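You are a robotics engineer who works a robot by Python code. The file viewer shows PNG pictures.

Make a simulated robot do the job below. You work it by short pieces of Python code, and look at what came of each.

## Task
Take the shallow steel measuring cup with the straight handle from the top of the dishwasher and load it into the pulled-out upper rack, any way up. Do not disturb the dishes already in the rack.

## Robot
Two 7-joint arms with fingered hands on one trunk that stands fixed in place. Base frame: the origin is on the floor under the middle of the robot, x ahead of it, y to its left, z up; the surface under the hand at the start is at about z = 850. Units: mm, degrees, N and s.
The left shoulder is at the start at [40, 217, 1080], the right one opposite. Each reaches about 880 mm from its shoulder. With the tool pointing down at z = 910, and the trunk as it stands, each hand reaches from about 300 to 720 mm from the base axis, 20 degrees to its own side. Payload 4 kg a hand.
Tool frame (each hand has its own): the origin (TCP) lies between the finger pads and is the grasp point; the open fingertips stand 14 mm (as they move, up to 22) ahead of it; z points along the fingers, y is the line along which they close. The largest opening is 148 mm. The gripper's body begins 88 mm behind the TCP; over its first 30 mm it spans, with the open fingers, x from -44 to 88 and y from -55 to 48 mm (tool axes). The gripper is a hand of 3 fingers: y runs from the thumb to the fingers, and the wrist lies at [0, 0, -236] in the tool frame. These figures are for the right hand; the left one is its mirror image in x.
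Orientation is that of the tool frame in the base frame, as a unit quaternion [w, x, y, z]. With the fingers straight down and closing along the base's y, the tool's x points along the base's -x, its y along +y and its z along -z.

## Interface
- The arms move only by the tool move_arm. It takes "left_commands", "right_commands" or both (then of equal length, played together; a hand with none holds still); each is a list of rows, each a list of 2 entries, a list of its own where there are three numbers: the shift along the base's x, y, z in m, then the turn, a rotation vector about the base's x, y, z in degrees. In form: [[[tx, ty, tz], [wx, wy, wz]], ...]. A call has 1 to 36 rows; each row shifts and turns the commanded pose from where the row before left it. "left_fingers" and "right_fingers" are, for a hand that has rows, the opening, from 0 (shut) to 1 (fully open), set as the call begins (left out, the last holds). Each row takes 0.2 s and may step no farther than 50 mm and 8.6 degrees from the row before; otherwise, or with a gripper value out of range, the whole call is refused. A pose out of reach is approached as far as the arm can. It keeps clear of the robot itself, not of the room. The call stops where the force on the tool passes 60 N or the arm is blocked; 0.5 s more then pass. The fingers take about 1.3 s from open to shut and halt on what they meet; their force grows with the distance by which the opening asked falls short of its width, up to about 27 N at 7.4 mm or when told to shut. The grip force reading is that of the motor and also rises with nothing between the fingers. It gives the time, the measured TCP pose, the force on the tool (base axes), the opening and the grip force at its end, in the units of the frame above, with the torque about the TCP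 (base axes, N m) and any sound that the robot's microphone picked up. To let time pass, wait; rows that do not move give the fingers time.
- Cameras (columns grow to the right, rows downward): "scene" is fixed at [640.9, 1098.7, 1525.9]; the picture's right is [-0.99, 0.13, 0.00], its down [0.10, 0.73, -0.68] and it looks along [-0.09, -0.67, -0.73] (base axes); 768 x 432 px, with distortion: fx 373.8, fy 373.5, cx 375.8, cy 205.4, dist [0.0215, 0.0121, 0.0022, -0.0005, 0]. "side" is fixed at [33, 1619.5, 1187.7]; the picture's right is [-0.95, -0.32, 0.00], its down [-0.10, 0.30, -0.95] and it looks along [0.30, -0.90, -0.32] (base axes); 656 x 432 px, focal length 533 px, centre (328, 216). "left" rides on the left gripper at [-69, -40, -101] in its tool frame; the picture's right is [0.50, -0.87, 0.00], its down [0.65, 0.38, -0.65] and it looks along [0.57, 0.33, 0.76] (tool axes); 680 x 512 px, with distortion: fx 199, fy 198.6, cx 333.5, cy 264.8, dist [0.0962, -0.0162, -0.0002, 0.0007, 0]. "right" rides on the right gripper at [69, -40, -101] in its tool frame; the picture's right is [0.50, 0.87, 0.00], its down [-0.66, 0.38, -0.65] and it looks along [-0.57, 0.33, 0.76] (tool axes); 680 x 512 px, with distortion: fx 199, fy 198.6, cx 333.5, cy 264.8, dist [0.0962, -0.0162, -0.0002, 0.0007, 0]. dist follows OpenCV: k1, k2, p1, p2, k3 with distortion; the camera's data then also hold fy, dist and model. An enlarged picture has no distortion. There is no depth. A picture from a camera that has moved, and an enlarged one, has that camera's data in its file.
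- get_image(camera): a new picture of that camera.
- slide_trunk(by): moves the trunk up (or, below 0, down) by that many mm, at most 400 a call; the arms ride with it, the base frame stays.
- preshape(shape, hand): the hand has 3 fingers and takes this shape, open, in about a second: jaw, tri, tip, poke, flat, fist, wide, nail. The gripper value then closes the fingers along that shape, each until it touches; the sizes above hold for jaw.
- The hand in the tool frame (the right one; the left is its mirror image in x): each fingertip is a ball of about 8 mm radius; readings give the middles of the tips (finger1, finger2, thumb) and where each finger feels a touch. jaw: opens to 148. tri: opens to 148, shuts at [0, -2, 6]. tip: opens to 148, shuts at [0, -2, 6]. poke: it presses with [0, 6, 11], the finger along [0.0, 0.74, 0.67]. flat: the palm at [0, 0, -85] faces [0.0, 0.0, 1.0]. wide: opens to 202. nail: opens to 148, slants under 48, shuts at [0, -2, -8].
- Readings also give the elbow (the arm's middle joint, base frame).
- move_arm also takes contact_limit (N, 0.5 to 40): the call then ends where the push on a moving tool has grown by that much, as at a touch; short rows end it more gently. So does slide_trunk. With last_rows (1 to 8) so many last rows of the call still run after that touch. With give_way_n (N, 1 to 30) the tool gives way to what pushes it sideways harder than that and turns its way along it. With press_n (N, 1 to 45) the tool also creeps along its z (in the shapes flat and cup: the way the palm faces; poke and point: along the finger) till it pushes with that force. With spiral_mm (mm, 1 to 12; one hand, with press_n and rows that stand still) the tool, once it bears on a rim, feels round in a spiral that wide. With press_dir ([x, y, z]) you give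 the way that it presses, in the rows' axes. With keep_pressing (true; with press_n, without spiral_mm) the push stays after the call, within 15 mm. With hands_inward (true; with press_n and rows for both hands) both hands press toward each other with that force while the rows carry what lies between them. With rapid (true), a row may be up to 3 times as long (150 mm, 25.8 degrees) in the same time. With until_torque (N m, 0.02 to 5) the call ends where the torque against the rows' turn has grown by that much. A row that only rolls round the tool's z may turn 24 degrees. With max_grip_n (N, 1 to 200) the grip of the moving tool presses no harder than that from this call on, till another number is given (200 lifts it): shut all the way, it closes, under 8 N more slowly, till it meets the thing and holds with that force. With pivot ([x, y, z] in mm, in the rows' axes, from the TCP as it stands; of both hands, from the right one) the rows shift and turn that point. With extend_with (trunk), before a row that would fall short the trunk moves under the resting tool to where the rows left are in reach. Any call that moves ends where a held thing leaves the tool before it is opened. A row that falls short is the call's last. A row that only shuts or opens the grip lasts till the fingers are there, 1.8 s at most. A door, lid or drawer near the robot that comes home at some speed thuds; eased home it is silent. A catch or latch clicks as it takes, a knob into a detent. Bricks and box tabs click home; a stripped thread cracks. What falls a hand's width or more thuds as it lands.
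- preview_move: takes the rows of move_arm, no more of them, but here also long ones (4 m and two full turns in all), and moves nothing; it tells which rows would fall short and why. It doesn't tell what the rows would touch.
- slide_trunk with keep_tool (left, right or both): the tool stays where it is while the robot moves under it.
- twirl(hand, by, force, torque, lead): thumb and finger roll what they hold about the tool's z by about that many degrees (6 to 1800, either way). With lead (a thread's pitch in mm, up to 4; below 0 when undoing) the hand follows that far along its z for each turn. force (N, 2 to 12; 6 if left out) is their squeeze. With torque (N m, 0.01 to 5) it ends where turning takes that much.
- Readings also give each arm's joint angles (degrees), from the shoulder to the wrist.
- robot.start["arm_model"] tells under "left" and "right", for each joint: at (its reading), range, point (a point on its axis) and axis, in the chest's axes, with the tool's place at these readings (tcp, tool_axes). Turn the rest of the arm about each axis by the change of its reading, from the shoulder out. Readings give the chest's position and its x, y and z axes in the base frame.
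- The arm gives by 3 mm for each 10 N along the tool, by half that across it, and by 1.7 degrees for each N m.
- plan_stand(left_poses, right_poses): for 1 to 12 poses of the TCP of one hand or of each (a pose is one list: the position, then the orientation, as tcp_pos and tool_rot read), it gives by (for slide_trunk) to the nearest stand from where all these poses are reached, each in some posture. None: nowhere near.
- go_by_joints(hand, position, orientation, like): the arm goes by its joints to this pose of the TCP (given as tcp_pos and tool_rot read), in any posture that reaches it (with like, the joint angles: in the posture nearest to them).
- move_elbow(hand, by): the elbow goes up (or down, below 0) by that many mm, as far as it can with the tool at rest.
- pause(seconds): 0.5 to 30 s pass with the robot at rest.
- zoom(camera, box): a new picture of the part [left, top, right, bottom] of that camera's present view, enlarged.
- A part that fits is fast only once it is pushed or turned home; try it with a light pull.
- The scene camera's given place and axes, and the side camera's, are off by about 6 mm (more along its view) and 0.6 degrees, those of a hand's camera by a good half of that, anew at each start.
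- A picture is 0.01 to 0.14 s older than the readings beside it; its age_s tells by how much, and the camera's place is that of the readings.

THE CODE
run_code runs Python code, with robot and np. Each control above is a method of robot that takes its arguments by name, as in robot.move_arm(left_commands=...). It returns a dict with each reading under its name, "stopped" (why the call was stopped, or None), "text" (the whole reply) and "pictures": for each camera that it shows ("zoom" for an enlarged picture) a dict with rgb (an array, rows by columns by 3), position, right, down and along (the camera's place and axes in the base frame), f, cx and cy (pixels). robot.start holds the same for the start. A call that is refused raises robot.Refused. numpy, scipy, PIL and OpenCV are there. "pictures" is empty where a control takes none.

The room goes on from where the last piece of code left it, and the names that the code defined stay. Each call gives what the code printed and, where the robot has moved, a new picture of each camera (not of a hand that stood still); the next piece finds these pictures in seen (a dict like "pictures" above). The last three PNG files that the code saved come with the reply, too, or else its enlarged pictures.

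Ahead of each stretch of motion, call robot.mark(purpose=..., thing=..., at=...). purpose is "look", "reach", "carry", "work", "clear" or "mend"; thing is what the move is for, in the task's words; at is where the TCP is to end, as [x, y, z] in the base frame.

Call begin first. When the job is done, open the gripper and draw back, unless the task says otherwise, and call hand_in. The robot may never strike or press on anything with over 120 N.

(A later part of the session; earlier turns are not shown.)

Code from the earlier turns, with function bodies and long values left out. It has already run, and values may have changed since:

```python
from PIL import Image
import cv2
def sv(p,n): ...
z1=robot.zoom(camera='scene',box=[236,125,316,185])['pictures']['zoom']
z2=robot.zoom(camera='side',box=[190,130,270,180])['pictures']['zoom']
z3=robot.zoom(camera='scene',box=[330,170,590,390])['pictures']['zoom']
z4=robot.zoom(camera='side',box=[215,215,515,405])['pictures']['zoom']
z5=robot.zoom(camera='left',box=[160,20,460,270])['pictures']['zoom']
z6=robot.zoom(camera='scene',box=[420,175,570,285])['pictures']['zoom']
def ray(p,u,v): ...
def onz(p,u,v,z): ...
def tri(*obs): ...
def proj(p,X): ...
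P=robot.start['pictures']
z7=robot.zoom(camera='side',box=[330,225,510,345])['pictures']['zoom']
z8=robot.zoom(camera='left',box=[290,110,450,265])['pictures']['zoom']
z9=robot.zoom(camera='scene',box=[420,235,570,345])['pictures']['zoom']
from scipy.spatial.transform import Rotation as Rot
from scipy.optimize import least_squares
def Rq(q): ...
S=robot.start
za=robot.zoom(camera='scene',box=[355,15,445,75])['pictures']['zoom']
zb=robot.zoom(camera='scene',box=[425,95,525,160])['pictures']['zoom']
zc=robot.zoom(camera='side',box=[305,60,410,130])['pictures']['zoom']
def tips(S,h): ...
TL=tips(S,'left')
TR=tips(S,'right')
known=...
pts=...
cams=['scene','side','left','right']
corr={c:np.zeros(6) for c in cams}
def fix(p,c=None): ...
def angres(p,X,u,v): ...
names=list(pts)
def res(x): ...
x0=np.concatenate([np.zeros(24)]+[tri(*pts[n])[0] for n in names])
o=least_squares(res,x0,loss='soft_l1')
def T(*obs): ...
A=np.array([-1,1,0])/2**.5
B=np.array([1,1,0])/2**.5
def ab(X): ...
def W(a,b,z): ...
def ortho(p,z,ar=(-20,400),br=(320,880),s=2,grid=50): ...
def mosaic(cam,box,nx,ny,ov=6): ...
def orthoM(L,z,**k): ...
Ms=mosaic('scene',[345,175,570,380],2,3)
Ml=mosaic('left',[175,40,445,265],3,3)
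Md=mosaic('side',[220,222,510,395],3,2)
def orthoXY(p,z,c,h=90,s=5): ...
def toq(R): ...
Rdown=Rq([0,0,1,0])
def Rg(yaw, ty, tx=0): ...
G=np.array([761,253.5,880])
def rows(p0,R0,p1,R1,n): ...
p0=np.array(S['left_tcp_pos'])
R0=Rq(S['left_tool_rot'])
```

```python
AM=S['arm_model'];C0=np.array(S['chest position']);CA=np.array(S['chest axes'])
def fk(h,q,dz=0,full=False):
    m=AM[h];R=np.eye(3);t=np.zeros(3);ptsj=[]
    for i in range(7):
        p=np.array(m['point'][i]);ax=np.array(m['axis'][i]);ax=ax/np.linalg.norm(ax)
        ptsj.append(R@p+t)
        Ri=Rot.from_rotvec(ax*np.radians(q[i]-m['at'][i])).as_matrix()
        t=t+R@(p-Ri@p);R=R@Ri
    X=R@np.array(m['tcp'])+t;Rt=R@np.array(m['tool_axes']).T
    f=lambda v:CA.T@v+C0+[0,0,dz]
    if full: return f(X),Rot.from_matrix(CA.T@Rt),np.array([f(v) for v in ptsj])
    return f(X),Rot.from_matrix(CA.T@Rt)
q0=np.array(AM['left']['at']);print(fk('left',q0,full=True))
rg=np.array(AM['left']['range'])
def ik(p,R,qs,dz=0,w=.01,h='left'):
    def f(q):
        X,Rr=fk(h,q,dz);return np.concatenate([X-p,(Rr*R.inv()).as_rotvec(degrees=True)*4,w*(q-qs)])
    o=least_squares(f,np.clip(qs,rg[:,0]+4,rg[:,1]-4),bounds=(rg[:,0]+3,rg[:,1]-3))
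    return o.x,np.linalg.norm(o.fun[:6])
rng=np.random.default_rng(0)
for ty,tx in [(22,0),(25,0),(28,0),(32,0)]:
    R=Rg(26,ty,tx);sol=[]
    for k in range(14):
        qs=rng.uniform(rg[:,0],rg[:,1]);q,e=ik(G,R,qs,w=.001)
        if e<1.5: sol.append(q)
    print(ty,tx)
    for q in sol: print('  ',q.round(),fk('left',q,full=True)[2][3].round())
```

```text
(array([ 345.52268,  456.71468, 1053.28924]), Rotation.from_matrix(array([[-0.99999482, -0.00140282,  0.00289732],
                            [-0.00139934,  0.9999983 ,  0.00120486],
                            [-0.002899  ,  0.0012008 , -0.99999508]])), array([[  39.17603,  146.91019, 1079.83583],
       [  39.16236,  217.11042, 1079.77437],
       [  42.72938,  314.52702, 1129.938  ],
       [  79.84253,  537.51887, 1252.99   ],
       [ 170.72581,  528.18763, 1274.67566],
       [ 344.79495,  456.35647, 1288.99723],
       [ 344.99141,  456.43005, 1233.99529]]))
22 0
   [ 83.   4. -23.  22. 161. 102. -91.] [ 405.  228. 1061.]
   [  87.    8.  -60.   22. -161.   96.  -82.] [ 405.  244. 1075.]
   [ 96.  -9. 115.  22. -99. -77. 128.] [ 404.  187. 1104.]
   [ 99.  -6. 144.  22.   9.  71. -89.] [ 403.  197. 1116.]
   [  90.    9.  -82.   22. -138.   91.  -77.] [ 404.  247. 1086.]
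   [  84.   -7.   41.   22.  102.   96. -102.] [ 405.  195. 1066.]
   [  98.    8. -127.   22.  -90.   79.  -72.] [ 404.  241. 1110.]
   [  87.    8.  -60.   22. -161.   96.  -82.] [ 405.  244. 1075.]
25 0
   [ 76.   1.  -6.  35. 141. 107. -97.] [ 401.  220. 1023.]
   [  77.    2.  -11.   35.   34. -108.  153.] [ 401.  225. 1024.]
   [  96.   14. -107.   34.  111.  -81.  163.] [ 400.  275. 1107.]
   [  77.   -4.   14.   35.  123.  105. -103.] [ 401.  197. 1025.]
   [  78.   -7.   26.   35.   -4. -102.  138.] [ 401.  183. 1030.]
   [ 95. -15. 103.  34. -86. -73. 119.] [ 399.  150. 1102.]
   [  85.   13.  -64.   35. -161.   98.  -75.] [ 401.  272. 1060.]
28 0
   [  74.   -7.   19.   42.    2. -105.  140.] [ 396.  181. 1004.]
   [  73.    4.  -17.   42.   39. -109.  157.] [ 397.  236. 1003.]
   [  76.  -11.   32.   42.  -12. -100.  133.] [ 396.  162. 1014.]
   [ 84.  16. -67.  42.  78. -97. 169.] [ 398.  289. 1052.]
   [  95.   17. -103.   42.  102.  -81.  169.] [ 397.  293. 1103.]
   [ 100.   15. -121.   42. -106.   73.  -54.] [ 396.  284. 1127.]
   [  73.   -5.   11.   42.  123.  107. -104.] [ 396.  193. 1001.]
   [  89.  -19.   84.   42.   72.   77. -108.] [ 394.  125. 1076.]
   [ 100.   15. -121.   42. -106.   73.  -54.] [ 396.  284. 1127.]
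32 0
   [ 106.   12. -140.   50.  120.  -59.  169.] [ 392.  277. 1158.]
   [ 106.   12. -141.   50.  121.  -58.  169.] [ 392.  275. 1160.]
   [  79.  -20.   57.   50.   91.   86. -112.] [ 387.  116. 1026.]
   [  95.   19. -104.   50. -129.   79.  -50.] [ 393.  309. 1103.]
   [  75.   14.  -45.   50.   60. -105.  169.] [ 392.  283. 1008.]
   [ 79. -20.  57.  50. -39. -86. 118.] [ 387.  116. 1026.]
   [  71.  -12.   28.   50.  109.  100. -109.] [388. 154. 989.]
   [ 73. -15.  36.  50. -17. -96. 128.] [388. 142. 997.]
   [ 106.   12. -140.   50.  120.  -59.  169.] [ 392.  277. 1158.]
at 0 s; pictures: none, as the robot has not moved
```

```python
CC=np.array([824,282.6,879.3]);hd=-np.array([np.cos(np.radians(26)),np.sin(np.radians(26)),0])
RG=Rg(26,22)
HP=CC+69*hd   # point on handle's centre line
# handle point in tool frame: y=-5.9, z=-4
G=HP-RG.apply([0,-5.9,-4]);print(G,(G+RG.apply([0,0,-236])).round())
PRE=G+RG.apply([0,0,-110])
for j3 in (-70,-90,-110):
    qs=np.array([90,12,j3,40,-130,90,-70.])
    qp,e=ik(PRE,RG,qs,w=.02);qg,eg=ik(G,RG,qp,w=.005)
    print('pre',qp.round(),round(e,2),'grasp',qg.round(),round(eg,2))
    for t in np.linspace(0,1,7):
        X,R,J=fk('left',q0+(qp-q0)*t,full=True);print('   ',X.round(),R.apply([0,0,1]).round(2),'elbow',J[3].round(),'wrist',J[5].round())
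print(robot.preview_move(left_commands=rows(p0,R0,PRE,RG,12))['text'])
```

```text
[760.74359774 258.31214263 875.59126458] [ 681.  220. 1094.]
pre [ 100.   18.  -87.   46. -139.  106.  -71.] 0.0 grasp [  90.   10.  -83.   23. -137.   90.  -76.] 0.0
    [ 346.  457. 1053.] [ 0.  0. -1.] elbow [  80.  538. 1253.] wrist [ 345.  456. 1289.]
    [358. 532. 992.] [ 0.14 -0.19 -0.97] elbow [  53.  576. 1153.] wrist [ 324.  577. 1221.]
    [402. 540. 901.] [ 0.2  -0.34 -0.92] elbow [  87.  580. 1056.] wrist [ 356.  621. 1117.]
    [482. 482. 830.] [ 0.16 -0.43 -0.89] elbow [170. 549. 995.] wrist [ 444.  583. 1040.]
    [574. 389. 813.] [ 0.11 -0.38 -0.92] elbow [271. 487. 993.] wrist [ 548.  479. 1030.]
    [657. 302. 860.] [ 0.14 -0.17 -0.97] elbow [ 354.  403. 1049.] wrist [ 623.  342. 1090.]
    [724. 240. 978.] [ 0.34  0.16 -0.93] elbow [ 390.  304. 1142.] wrist [ 644.  201. 1196.]
pre [ 102.   18.  -94.   46. -131.  102.  -68.] 0.0 grasp [  91.   10.  -91.   23. -129.   88.  -75.] 0.0
    [ 346.  457. 1053.] [ 0.  0. -1.] elbow [  80.  538. 1253.] wrist [ 345.  456. 1289.]
    [356. 529. 988.] [ 0.14 -0.21 -0.97] elbow [  52.  576. 1153.] wrist [ 324.  578. 1217.]
    [402. 532. 895.] [ 0.18 -0.38 -0.91] elbow [  87.  580. 1055.] wrist [ 359.  620. 1109.]
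    [482. 468. 825.] [ 0.15 -0.46 -0.88] elbow [172. 548. 996.] wrist [ 448.  577. 1031.]
    [572. 375. 809.] [ 0.09 -0.41 -0.91] elbow [274. 487. 997.] wrist [ 551.  470. 1023.]
    [655. 292. 856.] [ 0.13 -0.18 -0.97] elbow [ 355.  402. 1057.] wrist [ 625.  335. 1086.]
    [724. 240. 978.] [ 0.34  0.16 -0.93] elbow [ 388.  303. 1153.] wrist [ 644.  201. 1196.]
pre [ 105.   18. -101.   46. -123.   98.  -66.] 0.0 grasp [  93.   10.  -98.   23. -121.   86.  -74.] 0.0
    [ 346.  457. 1053.] [ 0.  0. -1.] elbow [  80.  538. 1253.] wrist [ 345.  456. 1289.]
    [355. 526. 985.] [ 0.13 -0.23 -0.97] elbow [  52.  576. 1152.] wrist [ 325.  579. 1212.]
    [402. 523. 889.] [ 0.17 -0.41 -0.9 ] elbow [  88.  579. 1054.] wrist [ 361.  619. 1100.]
    [482. 454. 819.] [ 0.13 -0.5  -0.86] elbow [175. 547. 997.] wrist [ 452.  570. 1021.]
    [570. 358. 804.] [ 0.06 -0.43 -0.9 ] elbow [ 277.  485. 1001.] wrist [ 555.  461. 1015.]
    [652. 282. 851.] [ 0.11 -0.2  -0.97] elbow [ 357.  400. 1065.] wrist [ 626.  328. 1081.]
    [724. 240. 978.] [ 0.34  0.16 -0.93] elbow [ 386.  302. 1165.] wrist [ 644.  201. 1196.]
left hand would fall short: row 10, 11, 12 (row 10: joint 1, 2 at its end (1 is at the shoulder); short by 16.0 mm and 1.0 degrees; another posture of the arm reaches the last pose; with extend_with the robot looks for a place from which the rows are in reach)
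left fingertips at the last pose, as now bent (base frame): [[767.0, 307.0, 1000.0], [648.0, 249.0, 947.0], [761.0, 168.0, 973.0]]
at 0 s; pictures: scene, side
```

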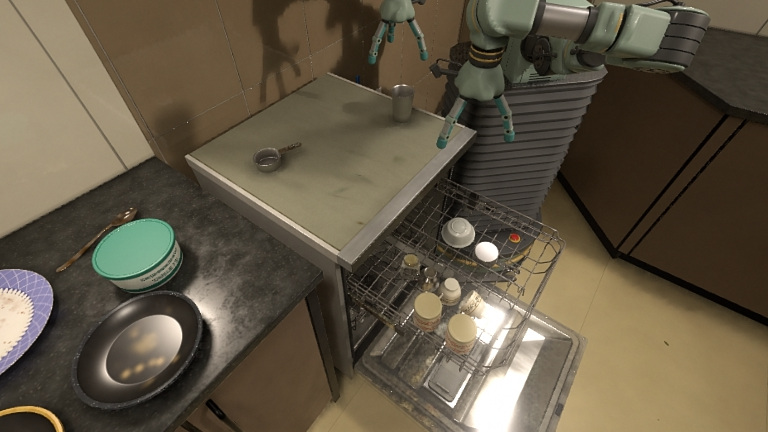

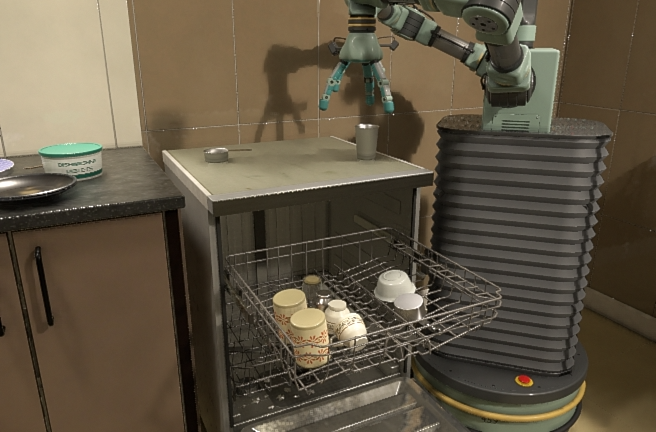

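```python
from scipy.spatial.transform import Slerp
def pathinfo(qa,qb):
    Xs=[];tl=[]
    for t in np.linspace(0,1,21):
        X,R=fk('left',qa+(qb-qa)*t);Xs.append(X);tl.append(np.degrees(np.arccos(-R.apply([0,0,1])[2])))
    Xs=np.array(Xs);d=Xs[-1]-Xs[0];d/=np.linalg.norm(d);e=(Xs-Xs[0])-np.outer((Xs-Xs[0])@d,d)
    return round(Xs[:,2].min()),round(np.linalg.norm(e,axis=1).max()),round(max(tl))
sl=Slerp([0,1],Rot.concatenate([R0,RG]))
for tgt,fr in [([450,420,1040],.3),([500,400,1040],.4),([560,360,1030],.55),([620,320,1020],.7),([700,240,1040],1),([450,450,980],.3),([420,480,980],.2)]:
    for j3 in (-10,-40,-70):
        qs=np.array([50,45,j3,90,-140,110,-90.]);q,e=ik(np.array(tgt),sl(fr),qs,w=.02)
        print(tgt,q.round(),round(e,1),pathinfo(q0,q),fk('left',q,full=True)[2][3].round())
# Cartesian ways
for via in ([330,520,930],[300,540,950],[280,560,980],[350,560,930],[400,520,930]):
    r=rows(p0,R0,via,R0,4)+rows(np.array(via),R0,PRE,RG,12)+rows(PRE,RG,G,RG,4)
    print(via,robot.preview_move(left_commands=r)['text'][:260])
```

```text
[450, 420, 1040] [ 103.   64.  -70.   98. -152.  156. -115.] 0.0 (967, 98, 12) [ 217.  534. 1131.]
[450, 420, 1040] [ 105.   64.  -73.   98. -148.  153. -112.] 0.0 (966, 97, 12) [ 214.  534. 1136.]
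[450, 420, 1040] [ 108.   65.  -78.   98. -143.  148. -108.] 0.0 (964, 97, 14) [ 210.  535. 1143.]
[500, 400, 1040] [ 101.   57.  -69.   91. -154.  152. -110.] 0.0 (952, 113, 14) [ 256.  508. 1132.]
[500, 400, 1040] [ 103.   57.  -73.   91. -150.  148. -107.] 0.0 (951, 112, 15) [ 252.  509. 1138.]
[500, 400, 1040] [ 106.   58.  -77.   91. -144.  143. -103.] 0.0 (949, 111, 16) [ 248.  511. 1147.]
[560, 360, 1030] [  97.   47.  -66.   84. -158.  147. -102.] 0.0 (928, 135, 15) [ 303.  467. 1124.]
[560, 360, 1030] [  99.   48.  -70.   84. -153.  142.  -98.] 0.0 (927, 134, 16) [ 300.  470. 1132.]
[560, 360, 1030] [ 102.   49.  -76.   84. -147.  137.  -94.] 0.0 (926, 133, 18) [ 295.  472. 1143.]
[620, 320, 1020] [  95.   37.  -66.   73. -161.  139.  -95.] 0.0 (900, 163, 18) [ 343.  417. 1121.]
[620, 320, 1020] [  97.   38.  -69.   73. -157.  137.  -92.] 0.0 (899, 162, 19) [ 341.  419. 1127.]
[620, 320, 1020] [ 100.   39.  -75.   73. -150.  131.  -88.] 0.0 (898, 160, 20) [ 337.  422. 1139.]
[700, 240, 1040] [ 100.   19.  -70.   50. -161.  126.  -83.] 0.0 (859, 214, 24) [ 387.  309. 1150.]
[700, 240, 1040] [ 100.   19.  -70.   50. -161.  126.  -83.] 0.0 (859, 214, 24) [ 387.  309. 1150.]
[700, 240, 1040] [ 102.   20.  -75.   50. -155.  123.  -80.] 0.0 (857, 213, 25) [ 384.  312. 1158.]
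[450, 450, 980] [  85.   68.  -57.  100. -154.  150. -115.] 0.0 (948, 108, 8) [ 201.  546. 1082.]
[450, 450, 980] [  88.   69.  -62.  100. -150.  146. -111.] 0.0 (947, 107, 9) [ 197.  548. 1089.]
[450, 450, 980] [  93.   69.  -69.  100. -144.  141. -107.] 0.0 (944, 106, 10) [ 193.  549. 1100.]
[420, 480, 980] [  84.   73.  -56.  100. -154.  153. -123.] 0.0 (957, 102, 6) [ 171.  559. 1083.]
[420, 480, 980] [  88.   74.  -62.  100. -150.  149. -120.] 0.0 (955, 101, 7) [ 167.  560. 1090.]
[420, 480, 980] [  94.   74.  -69.  100. -144.  144. -116.] 0.0 (952, 101, 8) [ 163.  561. 1099.]
[330, 520, 930] left hand would fall short: row 14, 15, 16, 17, 18, 19, 20 (row 14: joint 1, 2 at its end (1 is at the shoulder); short by 5.0 mm and 0.0 degrees; another posture of the arm reaches the last pose; with extend_with the robot looks for a place from which the row
[300, 540, 950] left hand would fall short: row 15, 16, 17, 18, 19, 20 (row 15: joint 1, 2 at its end (1 is at the shoulder); short by 43.0 mm and 3.0 degrees; another posture of the arm reaches the last pose; with extend_with the robot looks for a place from which the rows a
[280, 560, 980] every row is in reach
left fingertips at the last pose, as now bent (base frame): [[803.0, 326.0, 898.0], [685.0, 268.0, 845.0], [798.0, 186.0, 871.0]]
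[350, 560, 930] left hand would fall short: row 14, 15, 16, 17, 18, 19, 20 (row 14: joint 1, 2 at its end (1 is at the shoulder); short by 5.0 mm and 0.0 degrees; another posture of the arm reaches the last pose; with extend_with the robot looks for a place from which the row
[400, 520, 930] left hand would fall short: row 14, 15, 16, 17, 18, 19, 20 (row 14: joint 1, 2 at its end (1 is at the shoulder); short by 18.0 mm and 1.0 degrees; another posture of the arm reaches the last pose; with extend_with the robot looks for a place from which the ro
at 0 s; pictures: scene, side
```

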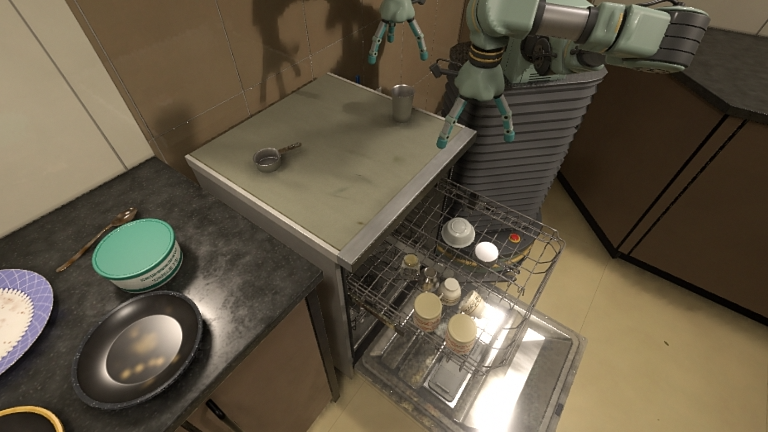

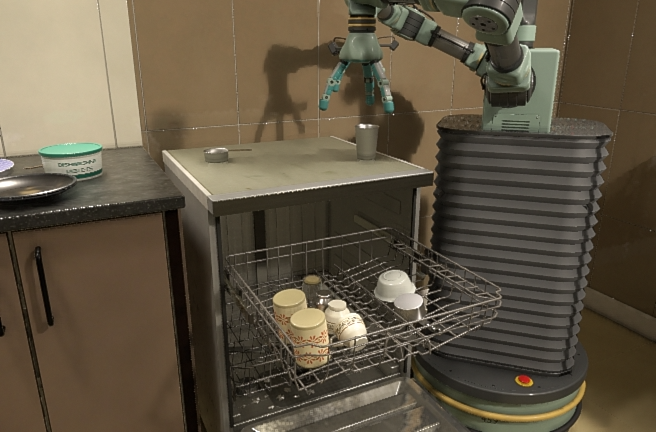

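```python
MID=np.array([480,415,995.]);RM=sl(.4)
qm,e=ik(MID,RM,np.array([95,60,-72,95,-145,140,-105.]),w=.02);print(qm.round(),e,pathinfo(q0,qm))
robot.mark(purpose='reach',thing='steel measuring cup',at=[float(v) for v in G])
try:
    r=robot.go_by_joints(hand='left',position=[float(v) for v in MID],orientation=toq(RM),like=[float(v) for v in qm]);print(r['text'])
    pc=np.array(r['left_tcp_pos']);Rc=Rq(r['left_tool_rot'])
    print(robot.preview_move(left_commands=rows(pc,Rc,PRE,RG,8)+rows(PRE,RG,G,RG,4))['text'])
except robot.Refused as ex: print('refused',ex)
```

```text
[  96.   63.  -70.   98. -146.  141. -100.] 0.001386150229846456 (941, 110, 12)
clock: 4.2
left_tcp_pos: [480.1, 416.0, 993.8]
left_tool_rot: [0.074, -0.092, 0.993, 0.017]
left_ft_force: [0.2, -0.6, 1.5]
left_wrist_torque: [-0.02, -0.01, -0.03]
left_finger_gap: 147.8
left_gripper_force: 0.2
left_shape: jaw
left_fingertips: [[-70.7, 41.0, 6.4], [71.4, 41.4, 6.1], [-0.5, -82.2, 6.1]]
left_joint angles: [96.1, 64.0, -70.6, 99.5, -144.2, 139.6, -98.5]
left_elbow: [221.3, 531.1, 1114.4]
right_tcp_pos: [445.3, 80.3, 1054.3]
right_tool_rot: [-0.001, 0.0, 1.0, -0.001]
right_ft_force: [-0.1, -1.8, -0.6]
right_wrist_torque: [-0.03, 0.01, -0.06]
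right_finger_gap: 148.1
right_gripper_force: 0.1
right_shape: jaw
right_fingertips: [[70.8, 41.0, 6.2], [-71.0, 40.9, 6.6], [0.4, -82.5, 6.6]]
right_joint angles: [114.0, 0.0, -84.6, 78.3, -110.5, 123.7, 128.3]
right_elbow: [370.1, -189.8, 1232.0]
trunk travel left (down, up): [-250.0, 256.0]
chest position: [5.0, 2.7, 1081.5]
chest axes: [[1.0, 0.0, -0.0043], [0.0, 1.0, -0.0021], [0.0043, 0.0021, 1.0]]
every row is in reach
left fingertips at the last pose, as now bent (base frame): [[805.0, 323.0, 898.0], [686.0, 266.0, 845.0], [799.0, 184.0, 871.0]]
at 4 s; pictures: scene, left, side
```

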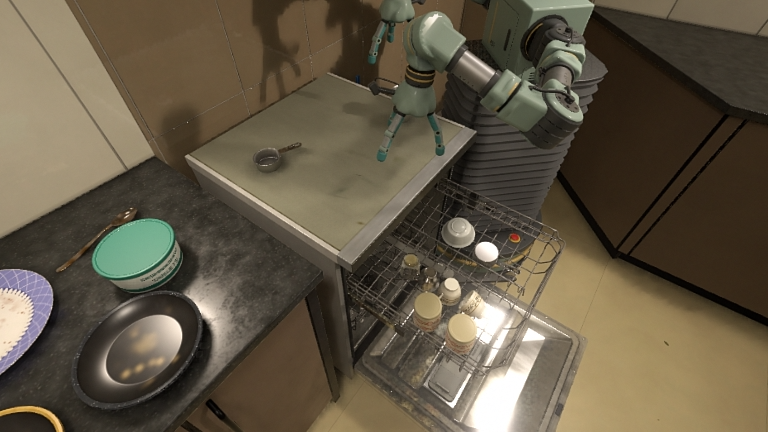

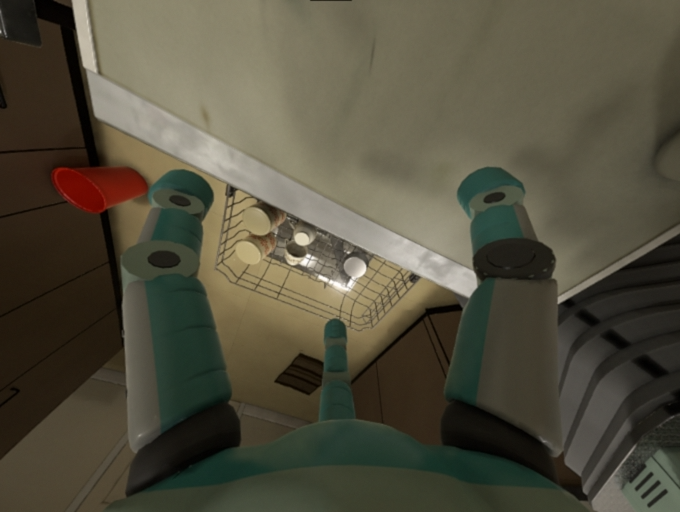

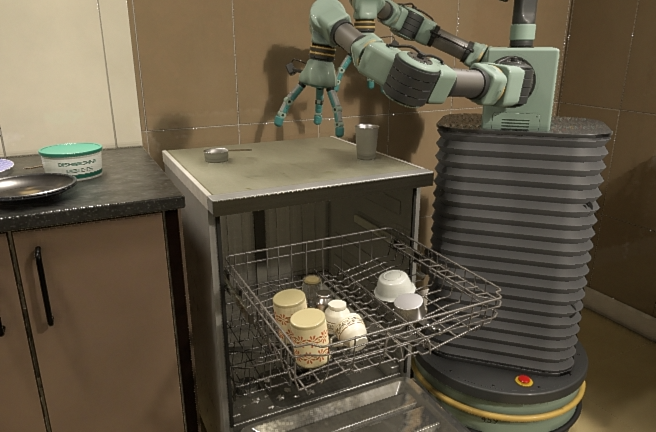

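```python
def curve(ctrl,Ra,Rb,n,rot_end=.85):
    from math import comb
    ctrl=np.array(ctrl,float);m=len(ctrl)-1
    tt=np.linspace(0,1,400);Bz=sum(np.outer(comb(m,i)*tt**i*(1-tt)**(m-i),ctrl[i]) for i in range(m+1))
    L=np.r_[0,np.cumsum(np.linalg.norm(np.diff(Bz,axis=0),axis=1))]
    u=np.linspace(0,1,n+1);s=.45*u+.55*(3*u**2-2*u**3)
    Pp=np.stack([np.interp(s*L[-1],L,Bz[:,k]) for k in range(3)],1)
    Rs=Slerp([0,1],Rot.concatenate([Ra,Rb]))(np.clip(s/rot_end,0,1))
    out=[[[float(v) for v in (Pp[i+1]-Pp[i])/1000],[float(v) for v in (Rs[i+1]*Rs[i].inv()).as_rotvec(degrees=True)]] for i in range(n)]
    return out,Pp
HOV=G+RG.apply([0,0,-45])
rw,Pp=curve([pc,[620,310,1000],G+RG.apply([0,0,-125]),HOV],Rc,RG,12);print(Pp.round())
t=robot.preview_move(left_commands=rw)['text'];print(t)
if t.startswith('every'):
    r=robot.move_arm(left_commands=rw,left_fingers=.31);print(r['text']);print(HOV,toq(RG))
```

```text
[[480. 416. 994.]
 [493. 406. 994.]
 [512. 392. 995.]
 [535. 375. 995.]
 [561. 355. 995.]
 [589. 335. 994.]
 [619. 314. 992.]
 [648. 293. 987.]
 [677. 275. 979.]
 [704. 260. 967.]
 [725. 252. 951.]
 [739. 249. 932.]
 [746. 251. 917.]]
every row is in reach
left fingertips at the last pose, as now bent (base frame): [[789.0, 316.0, 940.0], [670.0, 259.0, 886.0], [783.0, 177.0, 913.0]]
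clock: 7.9
left_tcp_pos: [745.0, 250.0, 917.9]
left_tool_rot: [0.187, -0.217, 0.957, 0.044]
left_ft_force: [-0.2, -0.3, -0.8]
left_wrist_torque: [-0.03, 0.02, -0.01]
left_finger_gap: 45.0
left_gripper_force: 0.1
left_shape: jaw
left_fingertips: [[-25.9, 15.5, 6.4], [25.4, 15.2, 6.4], [-0.1, -30.6, 5.9]]
left_joint angles: [92.7, 17.5, -81.3, 42.5, -143.9, 101.1, -71.1]
left_elbow: [396.3, 297.2, 1104.8]
right_tcp_pos: [445.3, 80.3, 1054.1]
right_tool_rot: [-0.001, 0.0, 1.0, -0.001]
right_ft_force: [-0.4, -0.6, -0.3]
right_wrist_torque: [-0.04, 0.01, -0.01]
right_finger_gap: 148.1
right_gripper_force: 0.0
right_shape: jaw
right_fingertips: [[70.8, 41.0, 6.2], [-71.0, 40.9, 6.6], [0.4, -82.5, 6.6]]
right_joint angles: [114.2, -0.2, -84.5, 78.1, -110.4, 123.9, 128.2]
right_elbow: [373.2, -184.5, 1233.3]
left joints allow a turn about the tool's z of: [100.0, -250.0]
trunk travel left (down, up): [-250.0, 256.0]
chest position: [6.1, 0.1, 1080.8]
chest axes: [[1.0, 0.0, -0.0053], [0.0, 1.0, -0.0011], [0.0053, 0.0011, 1.0]]
[745.59235983 250.92239014 917.31453804] [0.18591857318664962, -0.2208180698891506, 0.9564681423308483, 0.04292268468824741]
at 8 s; pictures: scene, left, side
```

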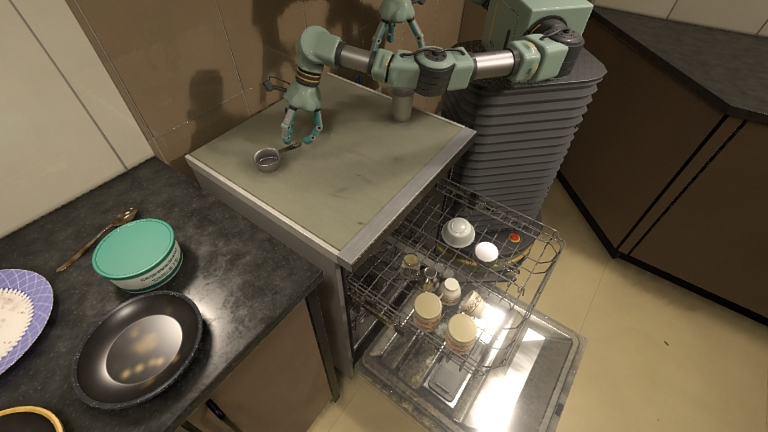

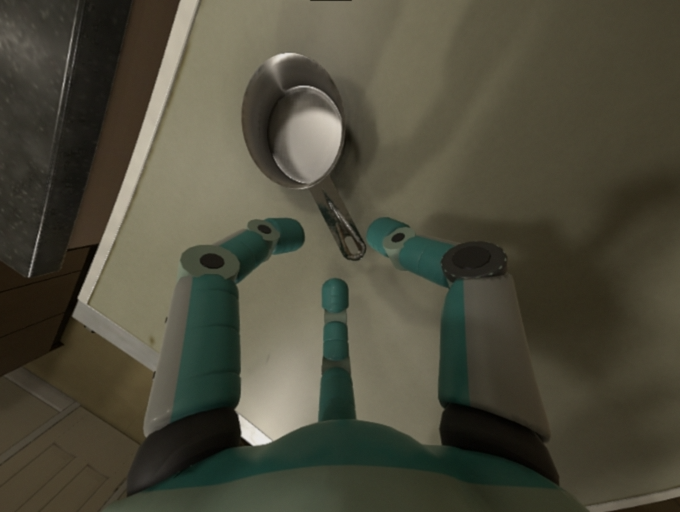

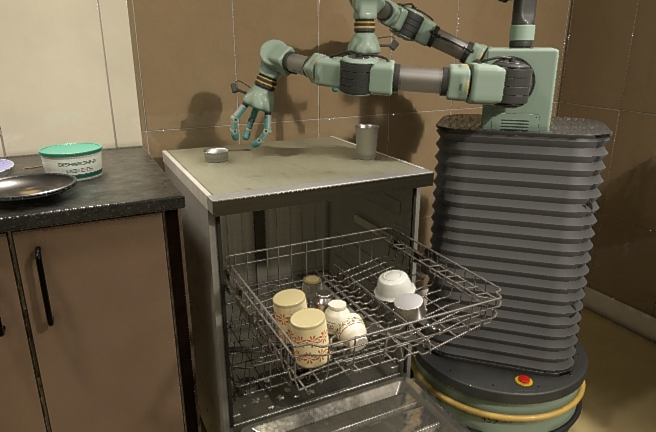

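```python
h1=robot.zoom(camera='left',box=[220,40,440,320])['pictures']['zoom'];h1['cam']='left'
h2=robot.zoom(camera='scene',box=[245,105,345,180])['pictures']['zoom'];h2['cam']='scene'
h3=robot.zoom(camera='side',box=[195,100,295,170])['pictures']['zoom'];h3['cam']='side'
lat=np.array([-np.sin(np.radians(26)),np.cos(np.radians(26)),0])
model=[CC+36.2*np.array([np.cos(t),np.sin(t),0]) for t in np.linspace(0,6.28,24)]+[CC+s*hd+sg*(8.7+(s-36)*.025)*lat for s in (40,55,69,82,95) for sg in (1,-1)]+[CC+103*hd]
def ov(p,Xs,name,fx=True,col=(255,0,0),extra=None):
    q=fix(p) if fx else p;im=p['rgb'].copy()
    for u,v in proj(q,Xs): cv2.circle(im,(int(round(u)),int(round(v))),2,col,-1)
    if extra is not None:
        for u,v in proj(q,extra): cv2.circle(im,(int(round(u)),int(round(v))),3,(255,255,0),-1)
    Image.fromarray(im).save(name)
tp=tips(r,'left');print(np.round(tp,1))
ov(h1,model,'h1.png',fx=False,extra=tp);ov(h2,model,'h2.png',extra=tp);ov(h3,model,'h3.png',extra=tp)
print([proj(fix(h),tp).round() for h in (h2,h3)])
```

```text
[[762.1 275.4 921.8]
 [719.4 254.6 902.4]
 [760.3 223.4 912.4]]
[array([[339., 204.],
       [440., 202.],
       [349., 152.]]), array([[271., 226.],
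       [377., 266.],
       [328., 228.]])]
at 8 s; pictures: h1.png, h2.png, h3.png
```

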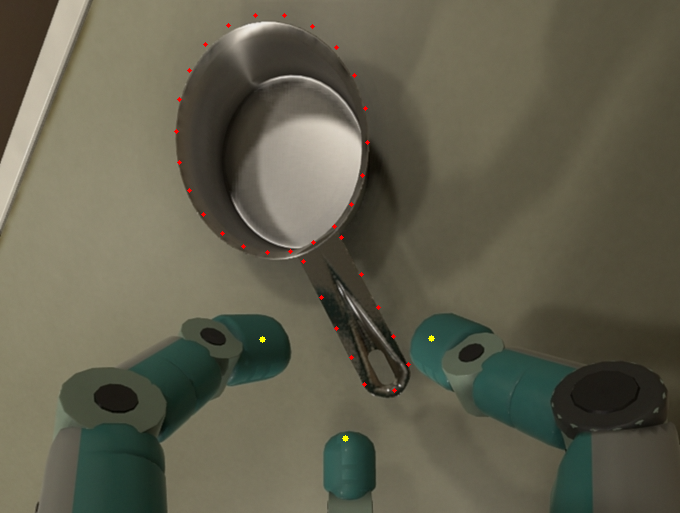

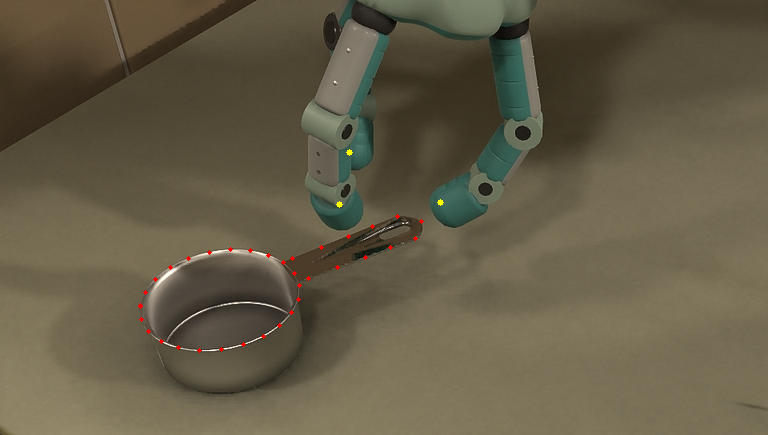

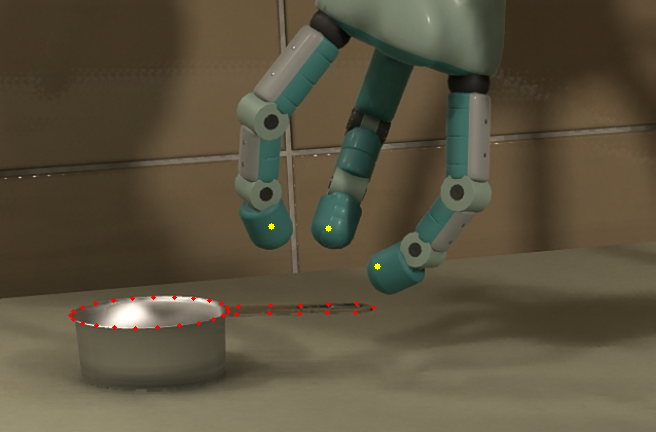

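```python
pc=np.array(r['left_tcp_pos']);Rc=Rq(r['left_tool_rot'])
def tool(X): return Rc.inv().apply(np.array(X)-pc).round(1)
for n,a,b in [('f1 dip',(346,190),(265,194)),('f2 dip',(485,189),(414,250)),('f1 pip',(347,131),(270,121)),('f2 pip',(522,133),(457,192))]:
    X,e=T((h2,*a),(h3,*b));t=tool(X);ang=np.radians(150 if n[1]=='1' else 30)
    print(n,X,e,t,'radial',round(t[0]*np.cos(ang)+t[1]*np.sin(ang),1),'side',round(-t[0]*np.sin(ang)+t[1]*np.cos(ang),1))
k1=robot.zoom(camera='side',box=[200,118,275,168])['pictures']['zoom'];k1['cam']='side'
k2=robot.zoom(camera='scene',box=[250,122,330,175])['pictures']['zoom'];k2['cam']='scene'
circ=lambda rr,z,n=36:[np.array([CC[0]+rr*np.cos(t),CC[1]+rr*np.sin(t),z]) for t in np.linspace(0,6.28,n)]
def ov2(p,Xs,name,tp):
    q=fix(p);im=cv2.resize(p['rgb'],None,fx=1.6,fy=1.6,interpolation=cv2.INTER_CUBIC)
    for u,v in proj(q,Xs): cv2.circle(im,(int(round(u*1.6)),int(round(v*1.6))),1,(255,0,0),-1)
    for X in tp:
        u,v=proj(q,X)[0];rad=8*q['f']/((X-q['position'])@q['along']);cv2.circle(im,(int(u*1.6),int(v*1.6)),int(rad*1.6),(255,255,0),1)
    Image.fromarray(im).save(name)
M=circ(36.2,879.3)+circ(30,850)
ov2(k1,M,'k1.png',tp);ov2(k2,M,'k2.png',tp)
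```

```text
f1 dip [756.1 290.3 939.6] [np.float64(0.4), np.float64(0.4)] [-33.5  31.6  -9.7] radial 44.8 side -10.6
f2 dip [697.3 261.  912.5] [np.float64(0.1), np.float64(0.1)] [37.5 30.5 -9.3] radial 47.7 side 7.7
f1 pip [749.8 294.  973.2] [np.float64(0.2), np.float64(0.2)] [-42.4  37.8 -42.3] radial 55.6 side -11.5
f2 pip [676.9 257.2 939.4] [np.float64(0.3), np.float64(0.3)] [ 45.9  36.  -41.8] radial 57.8 side 8.2
at 8 s; pictures: k1.png, k2.png
```

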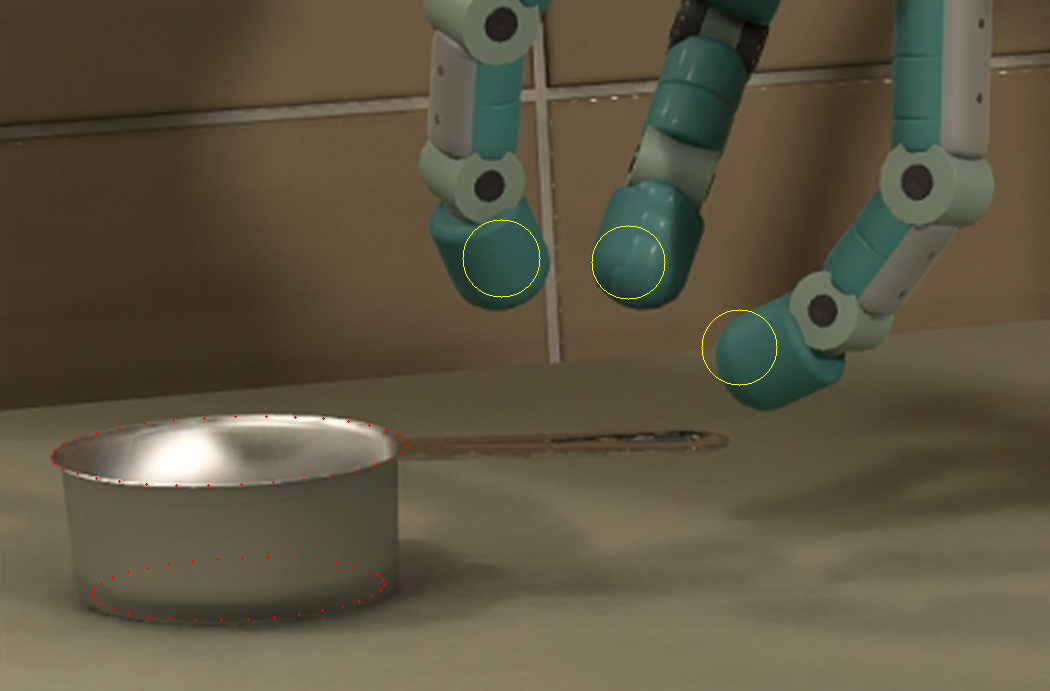

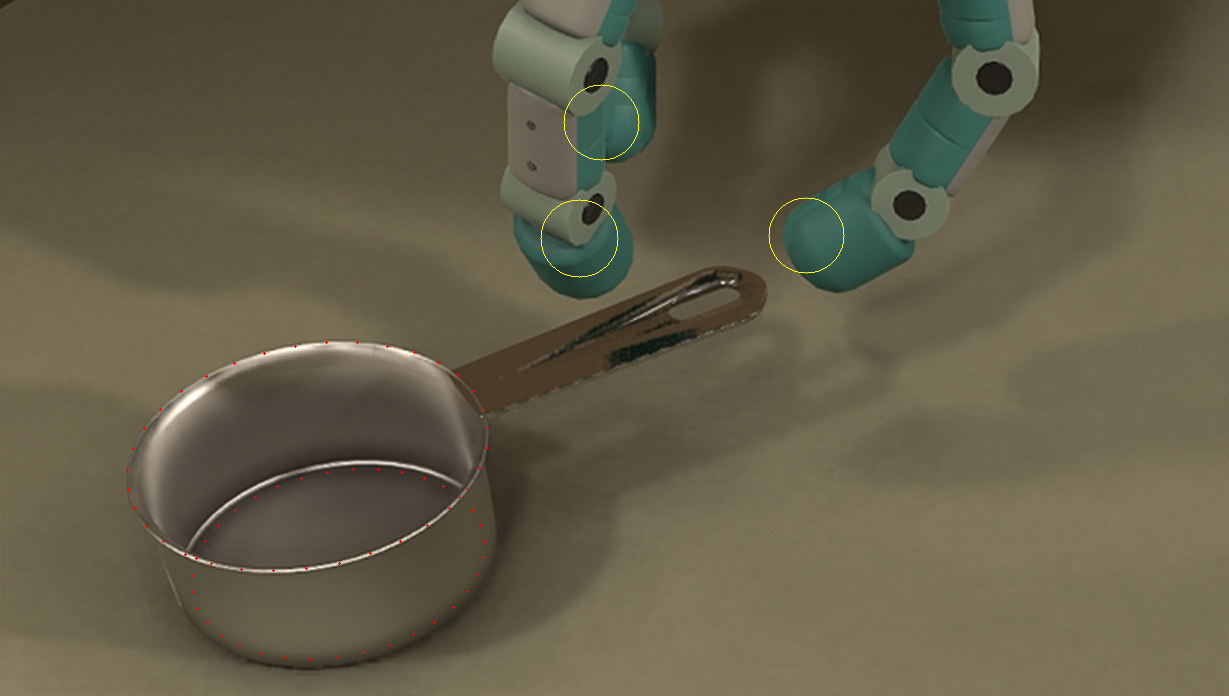

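```python
up=np.array([0,0,1.]);fw=-hd
CC2=CC+1.0*fw
def graspB(t,d=14.5,rc=12.5):
    R=Rg(26,t)*Rot.from_euler('z',30,degrees=True)
    e=R.apply([np.cos(np.radians(150)),np.sin(np.radians(150)),0]);z=R.apply([0,0,1])
    mid=CC2-33.8*fw-(d-.75*rc*np.sin(np.radians(t)))*up
    return mid-rc/4*e-6.3*z,R
def tipsat(p,R,rr): return np.array([p+R.apply([rr*np.cos(np.radians(a)),rr*np.sin(np.radians(a)),6.3]) for a in (150,30,270)])
def loc(X): X=np.atleast_2d(X)-CC2;return np.stack([X@hd,X@lat,X[:,2]],1).round(1)
for t in (26,27,28,29,30,32):
    GB,RB=graspB(t)
    q,e=ik(GB,RB,np.array(r['left_joint angles']),w=.002)
    print(t,GB.round(1),q.round(),round(e,1),robot.preview_move(left_commands=rows(pc,Rc,GB,RB,6))['text'][:110])
GB,RB=graspB(29)
print(loc(tipsat(GB,RB,12.5)));print(loc(tipsat(GB+2.5*up,RB,27.5)))
```

```text
26 [789.5 265.8 873.2] [  89.    5.  -74.   11. -144.   81. -109.] 8.4 left hand would fall short: row 5, 6 (row 5: the arm is stretched; short by 7.0 mm and 2.0 degrees; no clear p
27 [789.4 265.7 873.3] [  89.    5.  -73.   11. -145.   81. -109.] 5.9 left hand would fall short: row 6 (row 6: the arm is stretched; short by 12.0 mm and 5.0 degrees; no clear pos
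28 [789.4 265.7 873.3] [  89.    4.  -73.   11. -145.   80. -108.] 3.5 left hand would fall short: row 6 (row 6: the arm is stretched; short by 6.0 mm and 2.0 degrees; no clear post
29 [789.3 265.7 873.3] [  89.    4.  -74.   11. -144.   79. -107.] 1.0 every row is in reach
left fingertips at the last pose, as now bent (base frame): [[816.0, 278.0, 883.0], [769
30 [789.3 265.7 873.4] [  88.    8.  -81.   20. -141.   81. -102.] 0.0 every row is in reach
left fingertips at the last pose, as now bent (base frame): [[816.0, 278.0, 884.0], [769
32 [789.1 265.6 873.5] [  88.   12.  -82.   29. -143.   81.  -96.] 0.0 every row is in reach
left fingertips at the last pose, as now bent (base frame): [[816.0, 278.0, 885.0], [770
[[ 25.6  -0.   -5.4]
 [ 42.   10.8 -14.5]
 [ 42.  -10.8 -14.5]]
[[ 12.5  -0.    4.4]
 [ 48.6  23.8 -15.6]
 [ 48.6 -23.8 -15.6]]
at 8 s; pictures: scene, side
```

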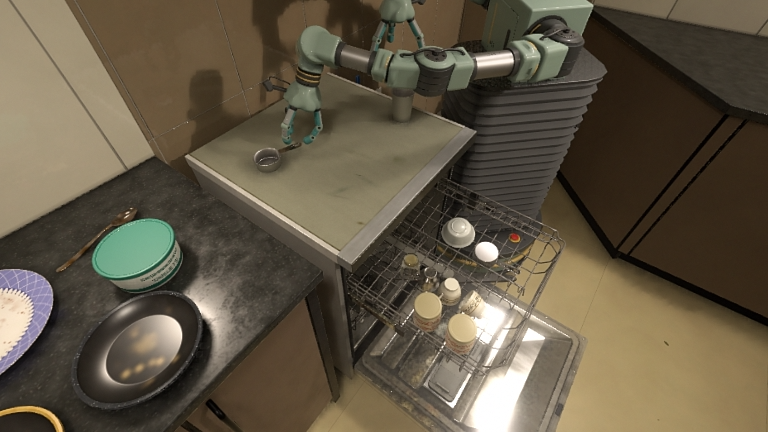

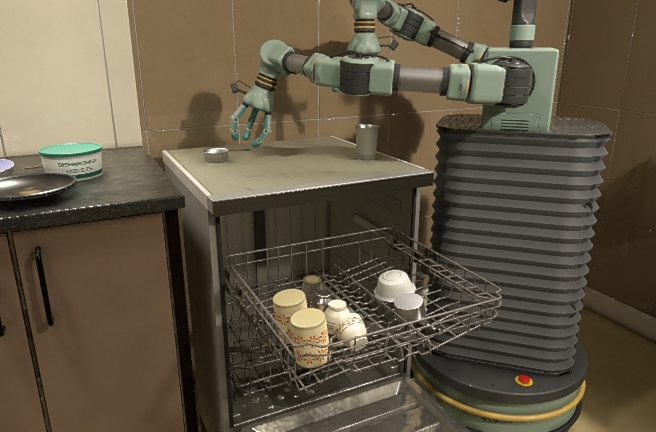

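```python
GB,RB=graspB(30.5)
OPEN=GB+2.8*up
N1=OPEN+RB.apply([0,0,-13])
rw,Pp=curve([pc,(pc+N1)/2+[2,1,7],N1],Rc,RB,7,rot_end=.9)
Rk=Rc
for i,w in enumerate(rw):
    Rk=Rot.from_rotvec(w[1],degrees=True)*Rk;print(loc(tipsat(Pp[i+1],Rk,28)).tolist(),round(np.linalg.norm(w[1]),1))
t=robot.preview_move(left_commands=rw)['text'];print(t[:60])
robot.mark(purpose='reach',thing='steel measuring cup',at=[float(v) for v in GB])
if t.startswith('every'):
    r=robot.move_arm(left_commands=rw,left_fingers=.27);print(r['text'][:520]);print(N1,toq(RB))
    print(loc(tips(r,'left')))
    def look3(tag,lbox=[200,40,460,320]):
        global h1,h2,h3
        h1=robot.zoom(camera='left',box=lbox)['pictures']['zoom'];h1['cam']='left'
        h2=robot.zoom(camera='scene',box=[240,122,320,177])['pictures']['zoom'];h2['cam']='scene'
        h3=robot.zoom(camera='side',box=[192,118,267,168])['pictures']['zoom'];h3['cam']='side'
        for h,n in((h1,'1'),(h2,'2'),(h3,'3')): sv(h,tag+n+'.png')
    look3('a')
```

```text
[[56.3, 17.3, 40.8], [100.9, 20.3, 21.9], [80.9, -23.1, 30.2]] 3.2
[[49.1, 14.4, 38.6], [92.8, 21.4, 18.8], [76.3, -23.7, 25.9]] 4.9
[[41.0, 10.9, 35.0], [83.4, 22.5, 14.5], [71.1, -24.1, 20.0]] 5.9
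[[33.3, 7.1, 30.4], [73.8, 23.5, 9.4], [66.1, -24.2, 13.0]] 6.2
[[26.9, 3.4, 25.3], [65.1, 24.3, 4.0], [61.7, -24.1, 5.7]] 5.9
[[22.0, 0.5, 20.6], [58.2, 24.7, -0.7], [58.2, -23.8, -0.7]] 4.7
[[19.0, -0.0, 16.9], [55.2, 24.2, -4.4], [55.2, -24.2, -4.4]] 0.0
every row is in reach
left fingertips at the last pose, as n
clock: 9.8
left_tcp_pos: [783.9, 261.8, 886.2]
left_tool_rot: [0.229, 0.033, 0.965, 0.122]
left_ft_force: [0.1, -0.7, 0.6]
left_wrist_torque: [0.01, 0.01, 0.0]
left_finger_gap: 39.5
left_gripper_force: 0.0
left_shape: jaw
left_fingertips: [[-24.2, 14.1, 6.2], [23.7, 13.8, 5.9], [-0.4, -27.9, 6.3]]
left_joint angles: [89.7, 14.4, -84.3, 35.0, -142.4, 85.9, -95.4]
left_elbow: [402.5, 279.8, 1081.7]
right_tcp_pos: [445.3, 80.2, 1054.1]
right_tool_rot: [-0.001, 0.0, 1.0, -0.001]
right_ft_force: [0.2, 0.3, 0.9]
right_wr
[783.29534195 262.74701176 887.40155757] [0.23224277765242904, 0.03367059202657838, 0.9641996014588177, 0.12348567531305621]
[[ 18.8  -1.   15.6]
 [ 55.   22.7  -5. ]
 [ 54.7 -25.5  -5.4]]
at 10 s; pictures: scene, left, side, a1.png, a2.png, a3.png
```

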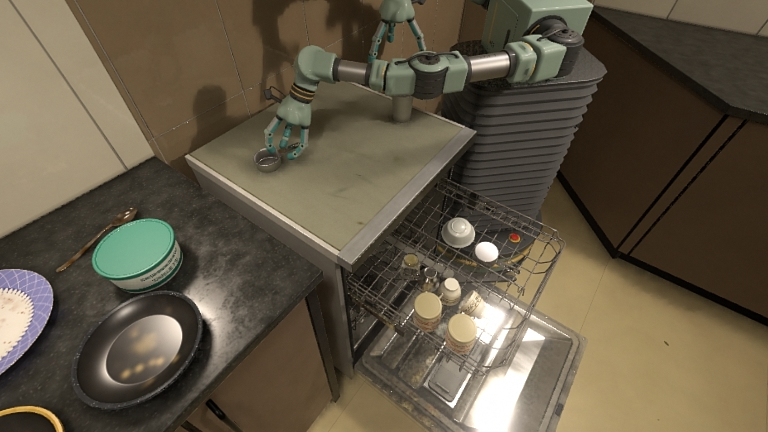

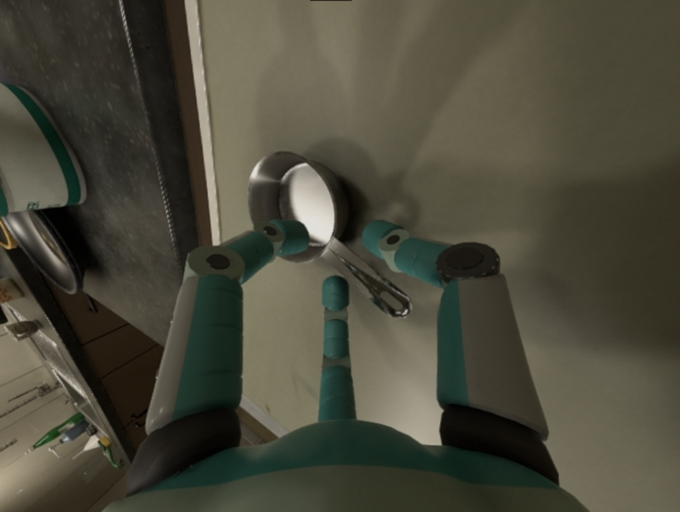

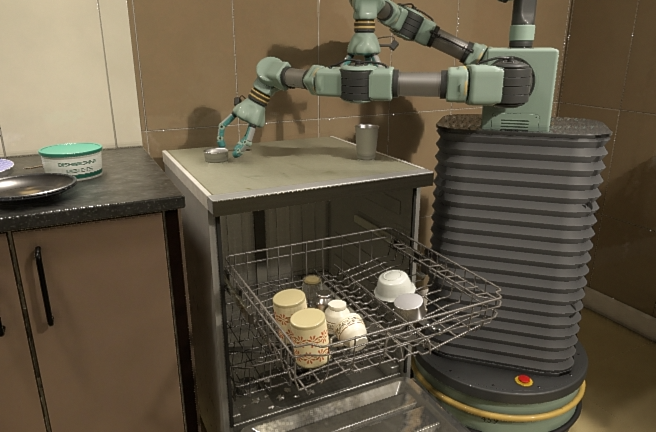

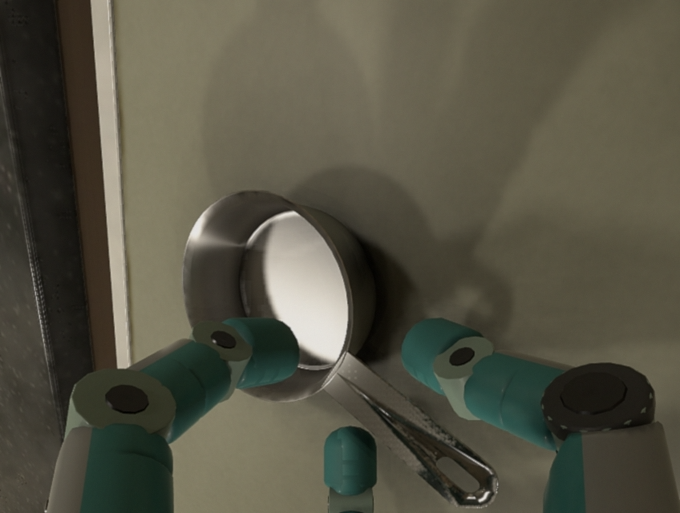

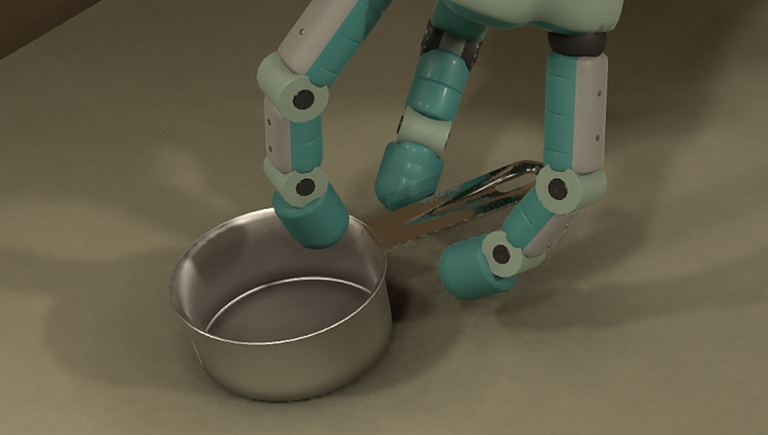

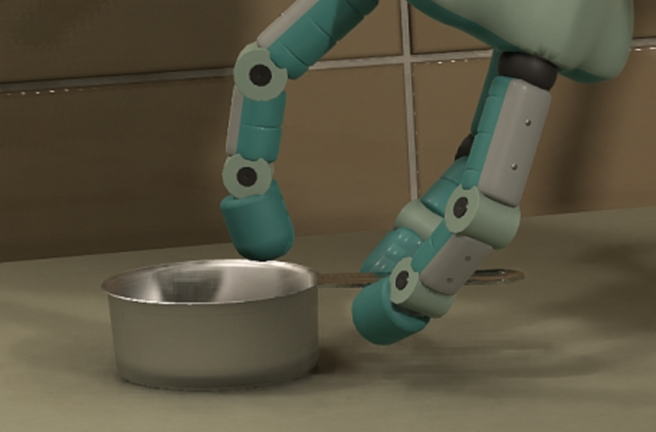

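```python
pc=np.array(r['left_tcp_pos']);Rc=Rq(r['left_tool_rot'])
d=OPEN+0.8*fw-pc;print(d)
rw=[[[float(v) for v in d/3/1000],[0,0,0]] for i in range(3)]
r=robot.move_arm(left_commands=rw,contact_limit=3);print(r['stopped'],r['text'][:420])
print(loc(tips(r,'left')))
look3('a')
```

```text
[ 6.04461915  4.19008095 -9.99962152]
None clock: 11.5
left_tcp_pos: [789.5, 268.0, 878.4]
left_tool_rot: [0.229, 0.032, 0.965, 0.122]
left_ft_force: [0.3, 0.4, 0.8]
left_wrist_torque: [-0.01, -0.02, -0.03]
left_finger_gap: 39.5
left_gripper_force: 0.1
left_shape: jaw
left_fingertips: [[-24.2, 14.1, 6.2], [23.7, 13.8, 5.9], [-0.4, -27.9, 6.3]]
left_joint angles: [89.0, 12.3, -83.4, 29.0, -141.3, 83.0, -97.7]
left_elbow: [402.5, 265.2, 1080.4]
right_tcp_pos: [
[[ 11.1   2.2   7.8]
 [ 47.3  25.8 -12.8]
 [ 46.9 -22.4 -13.2]]
at 11 s; pictures: scene, left, side, a1.png, a2.png, a3.png
```

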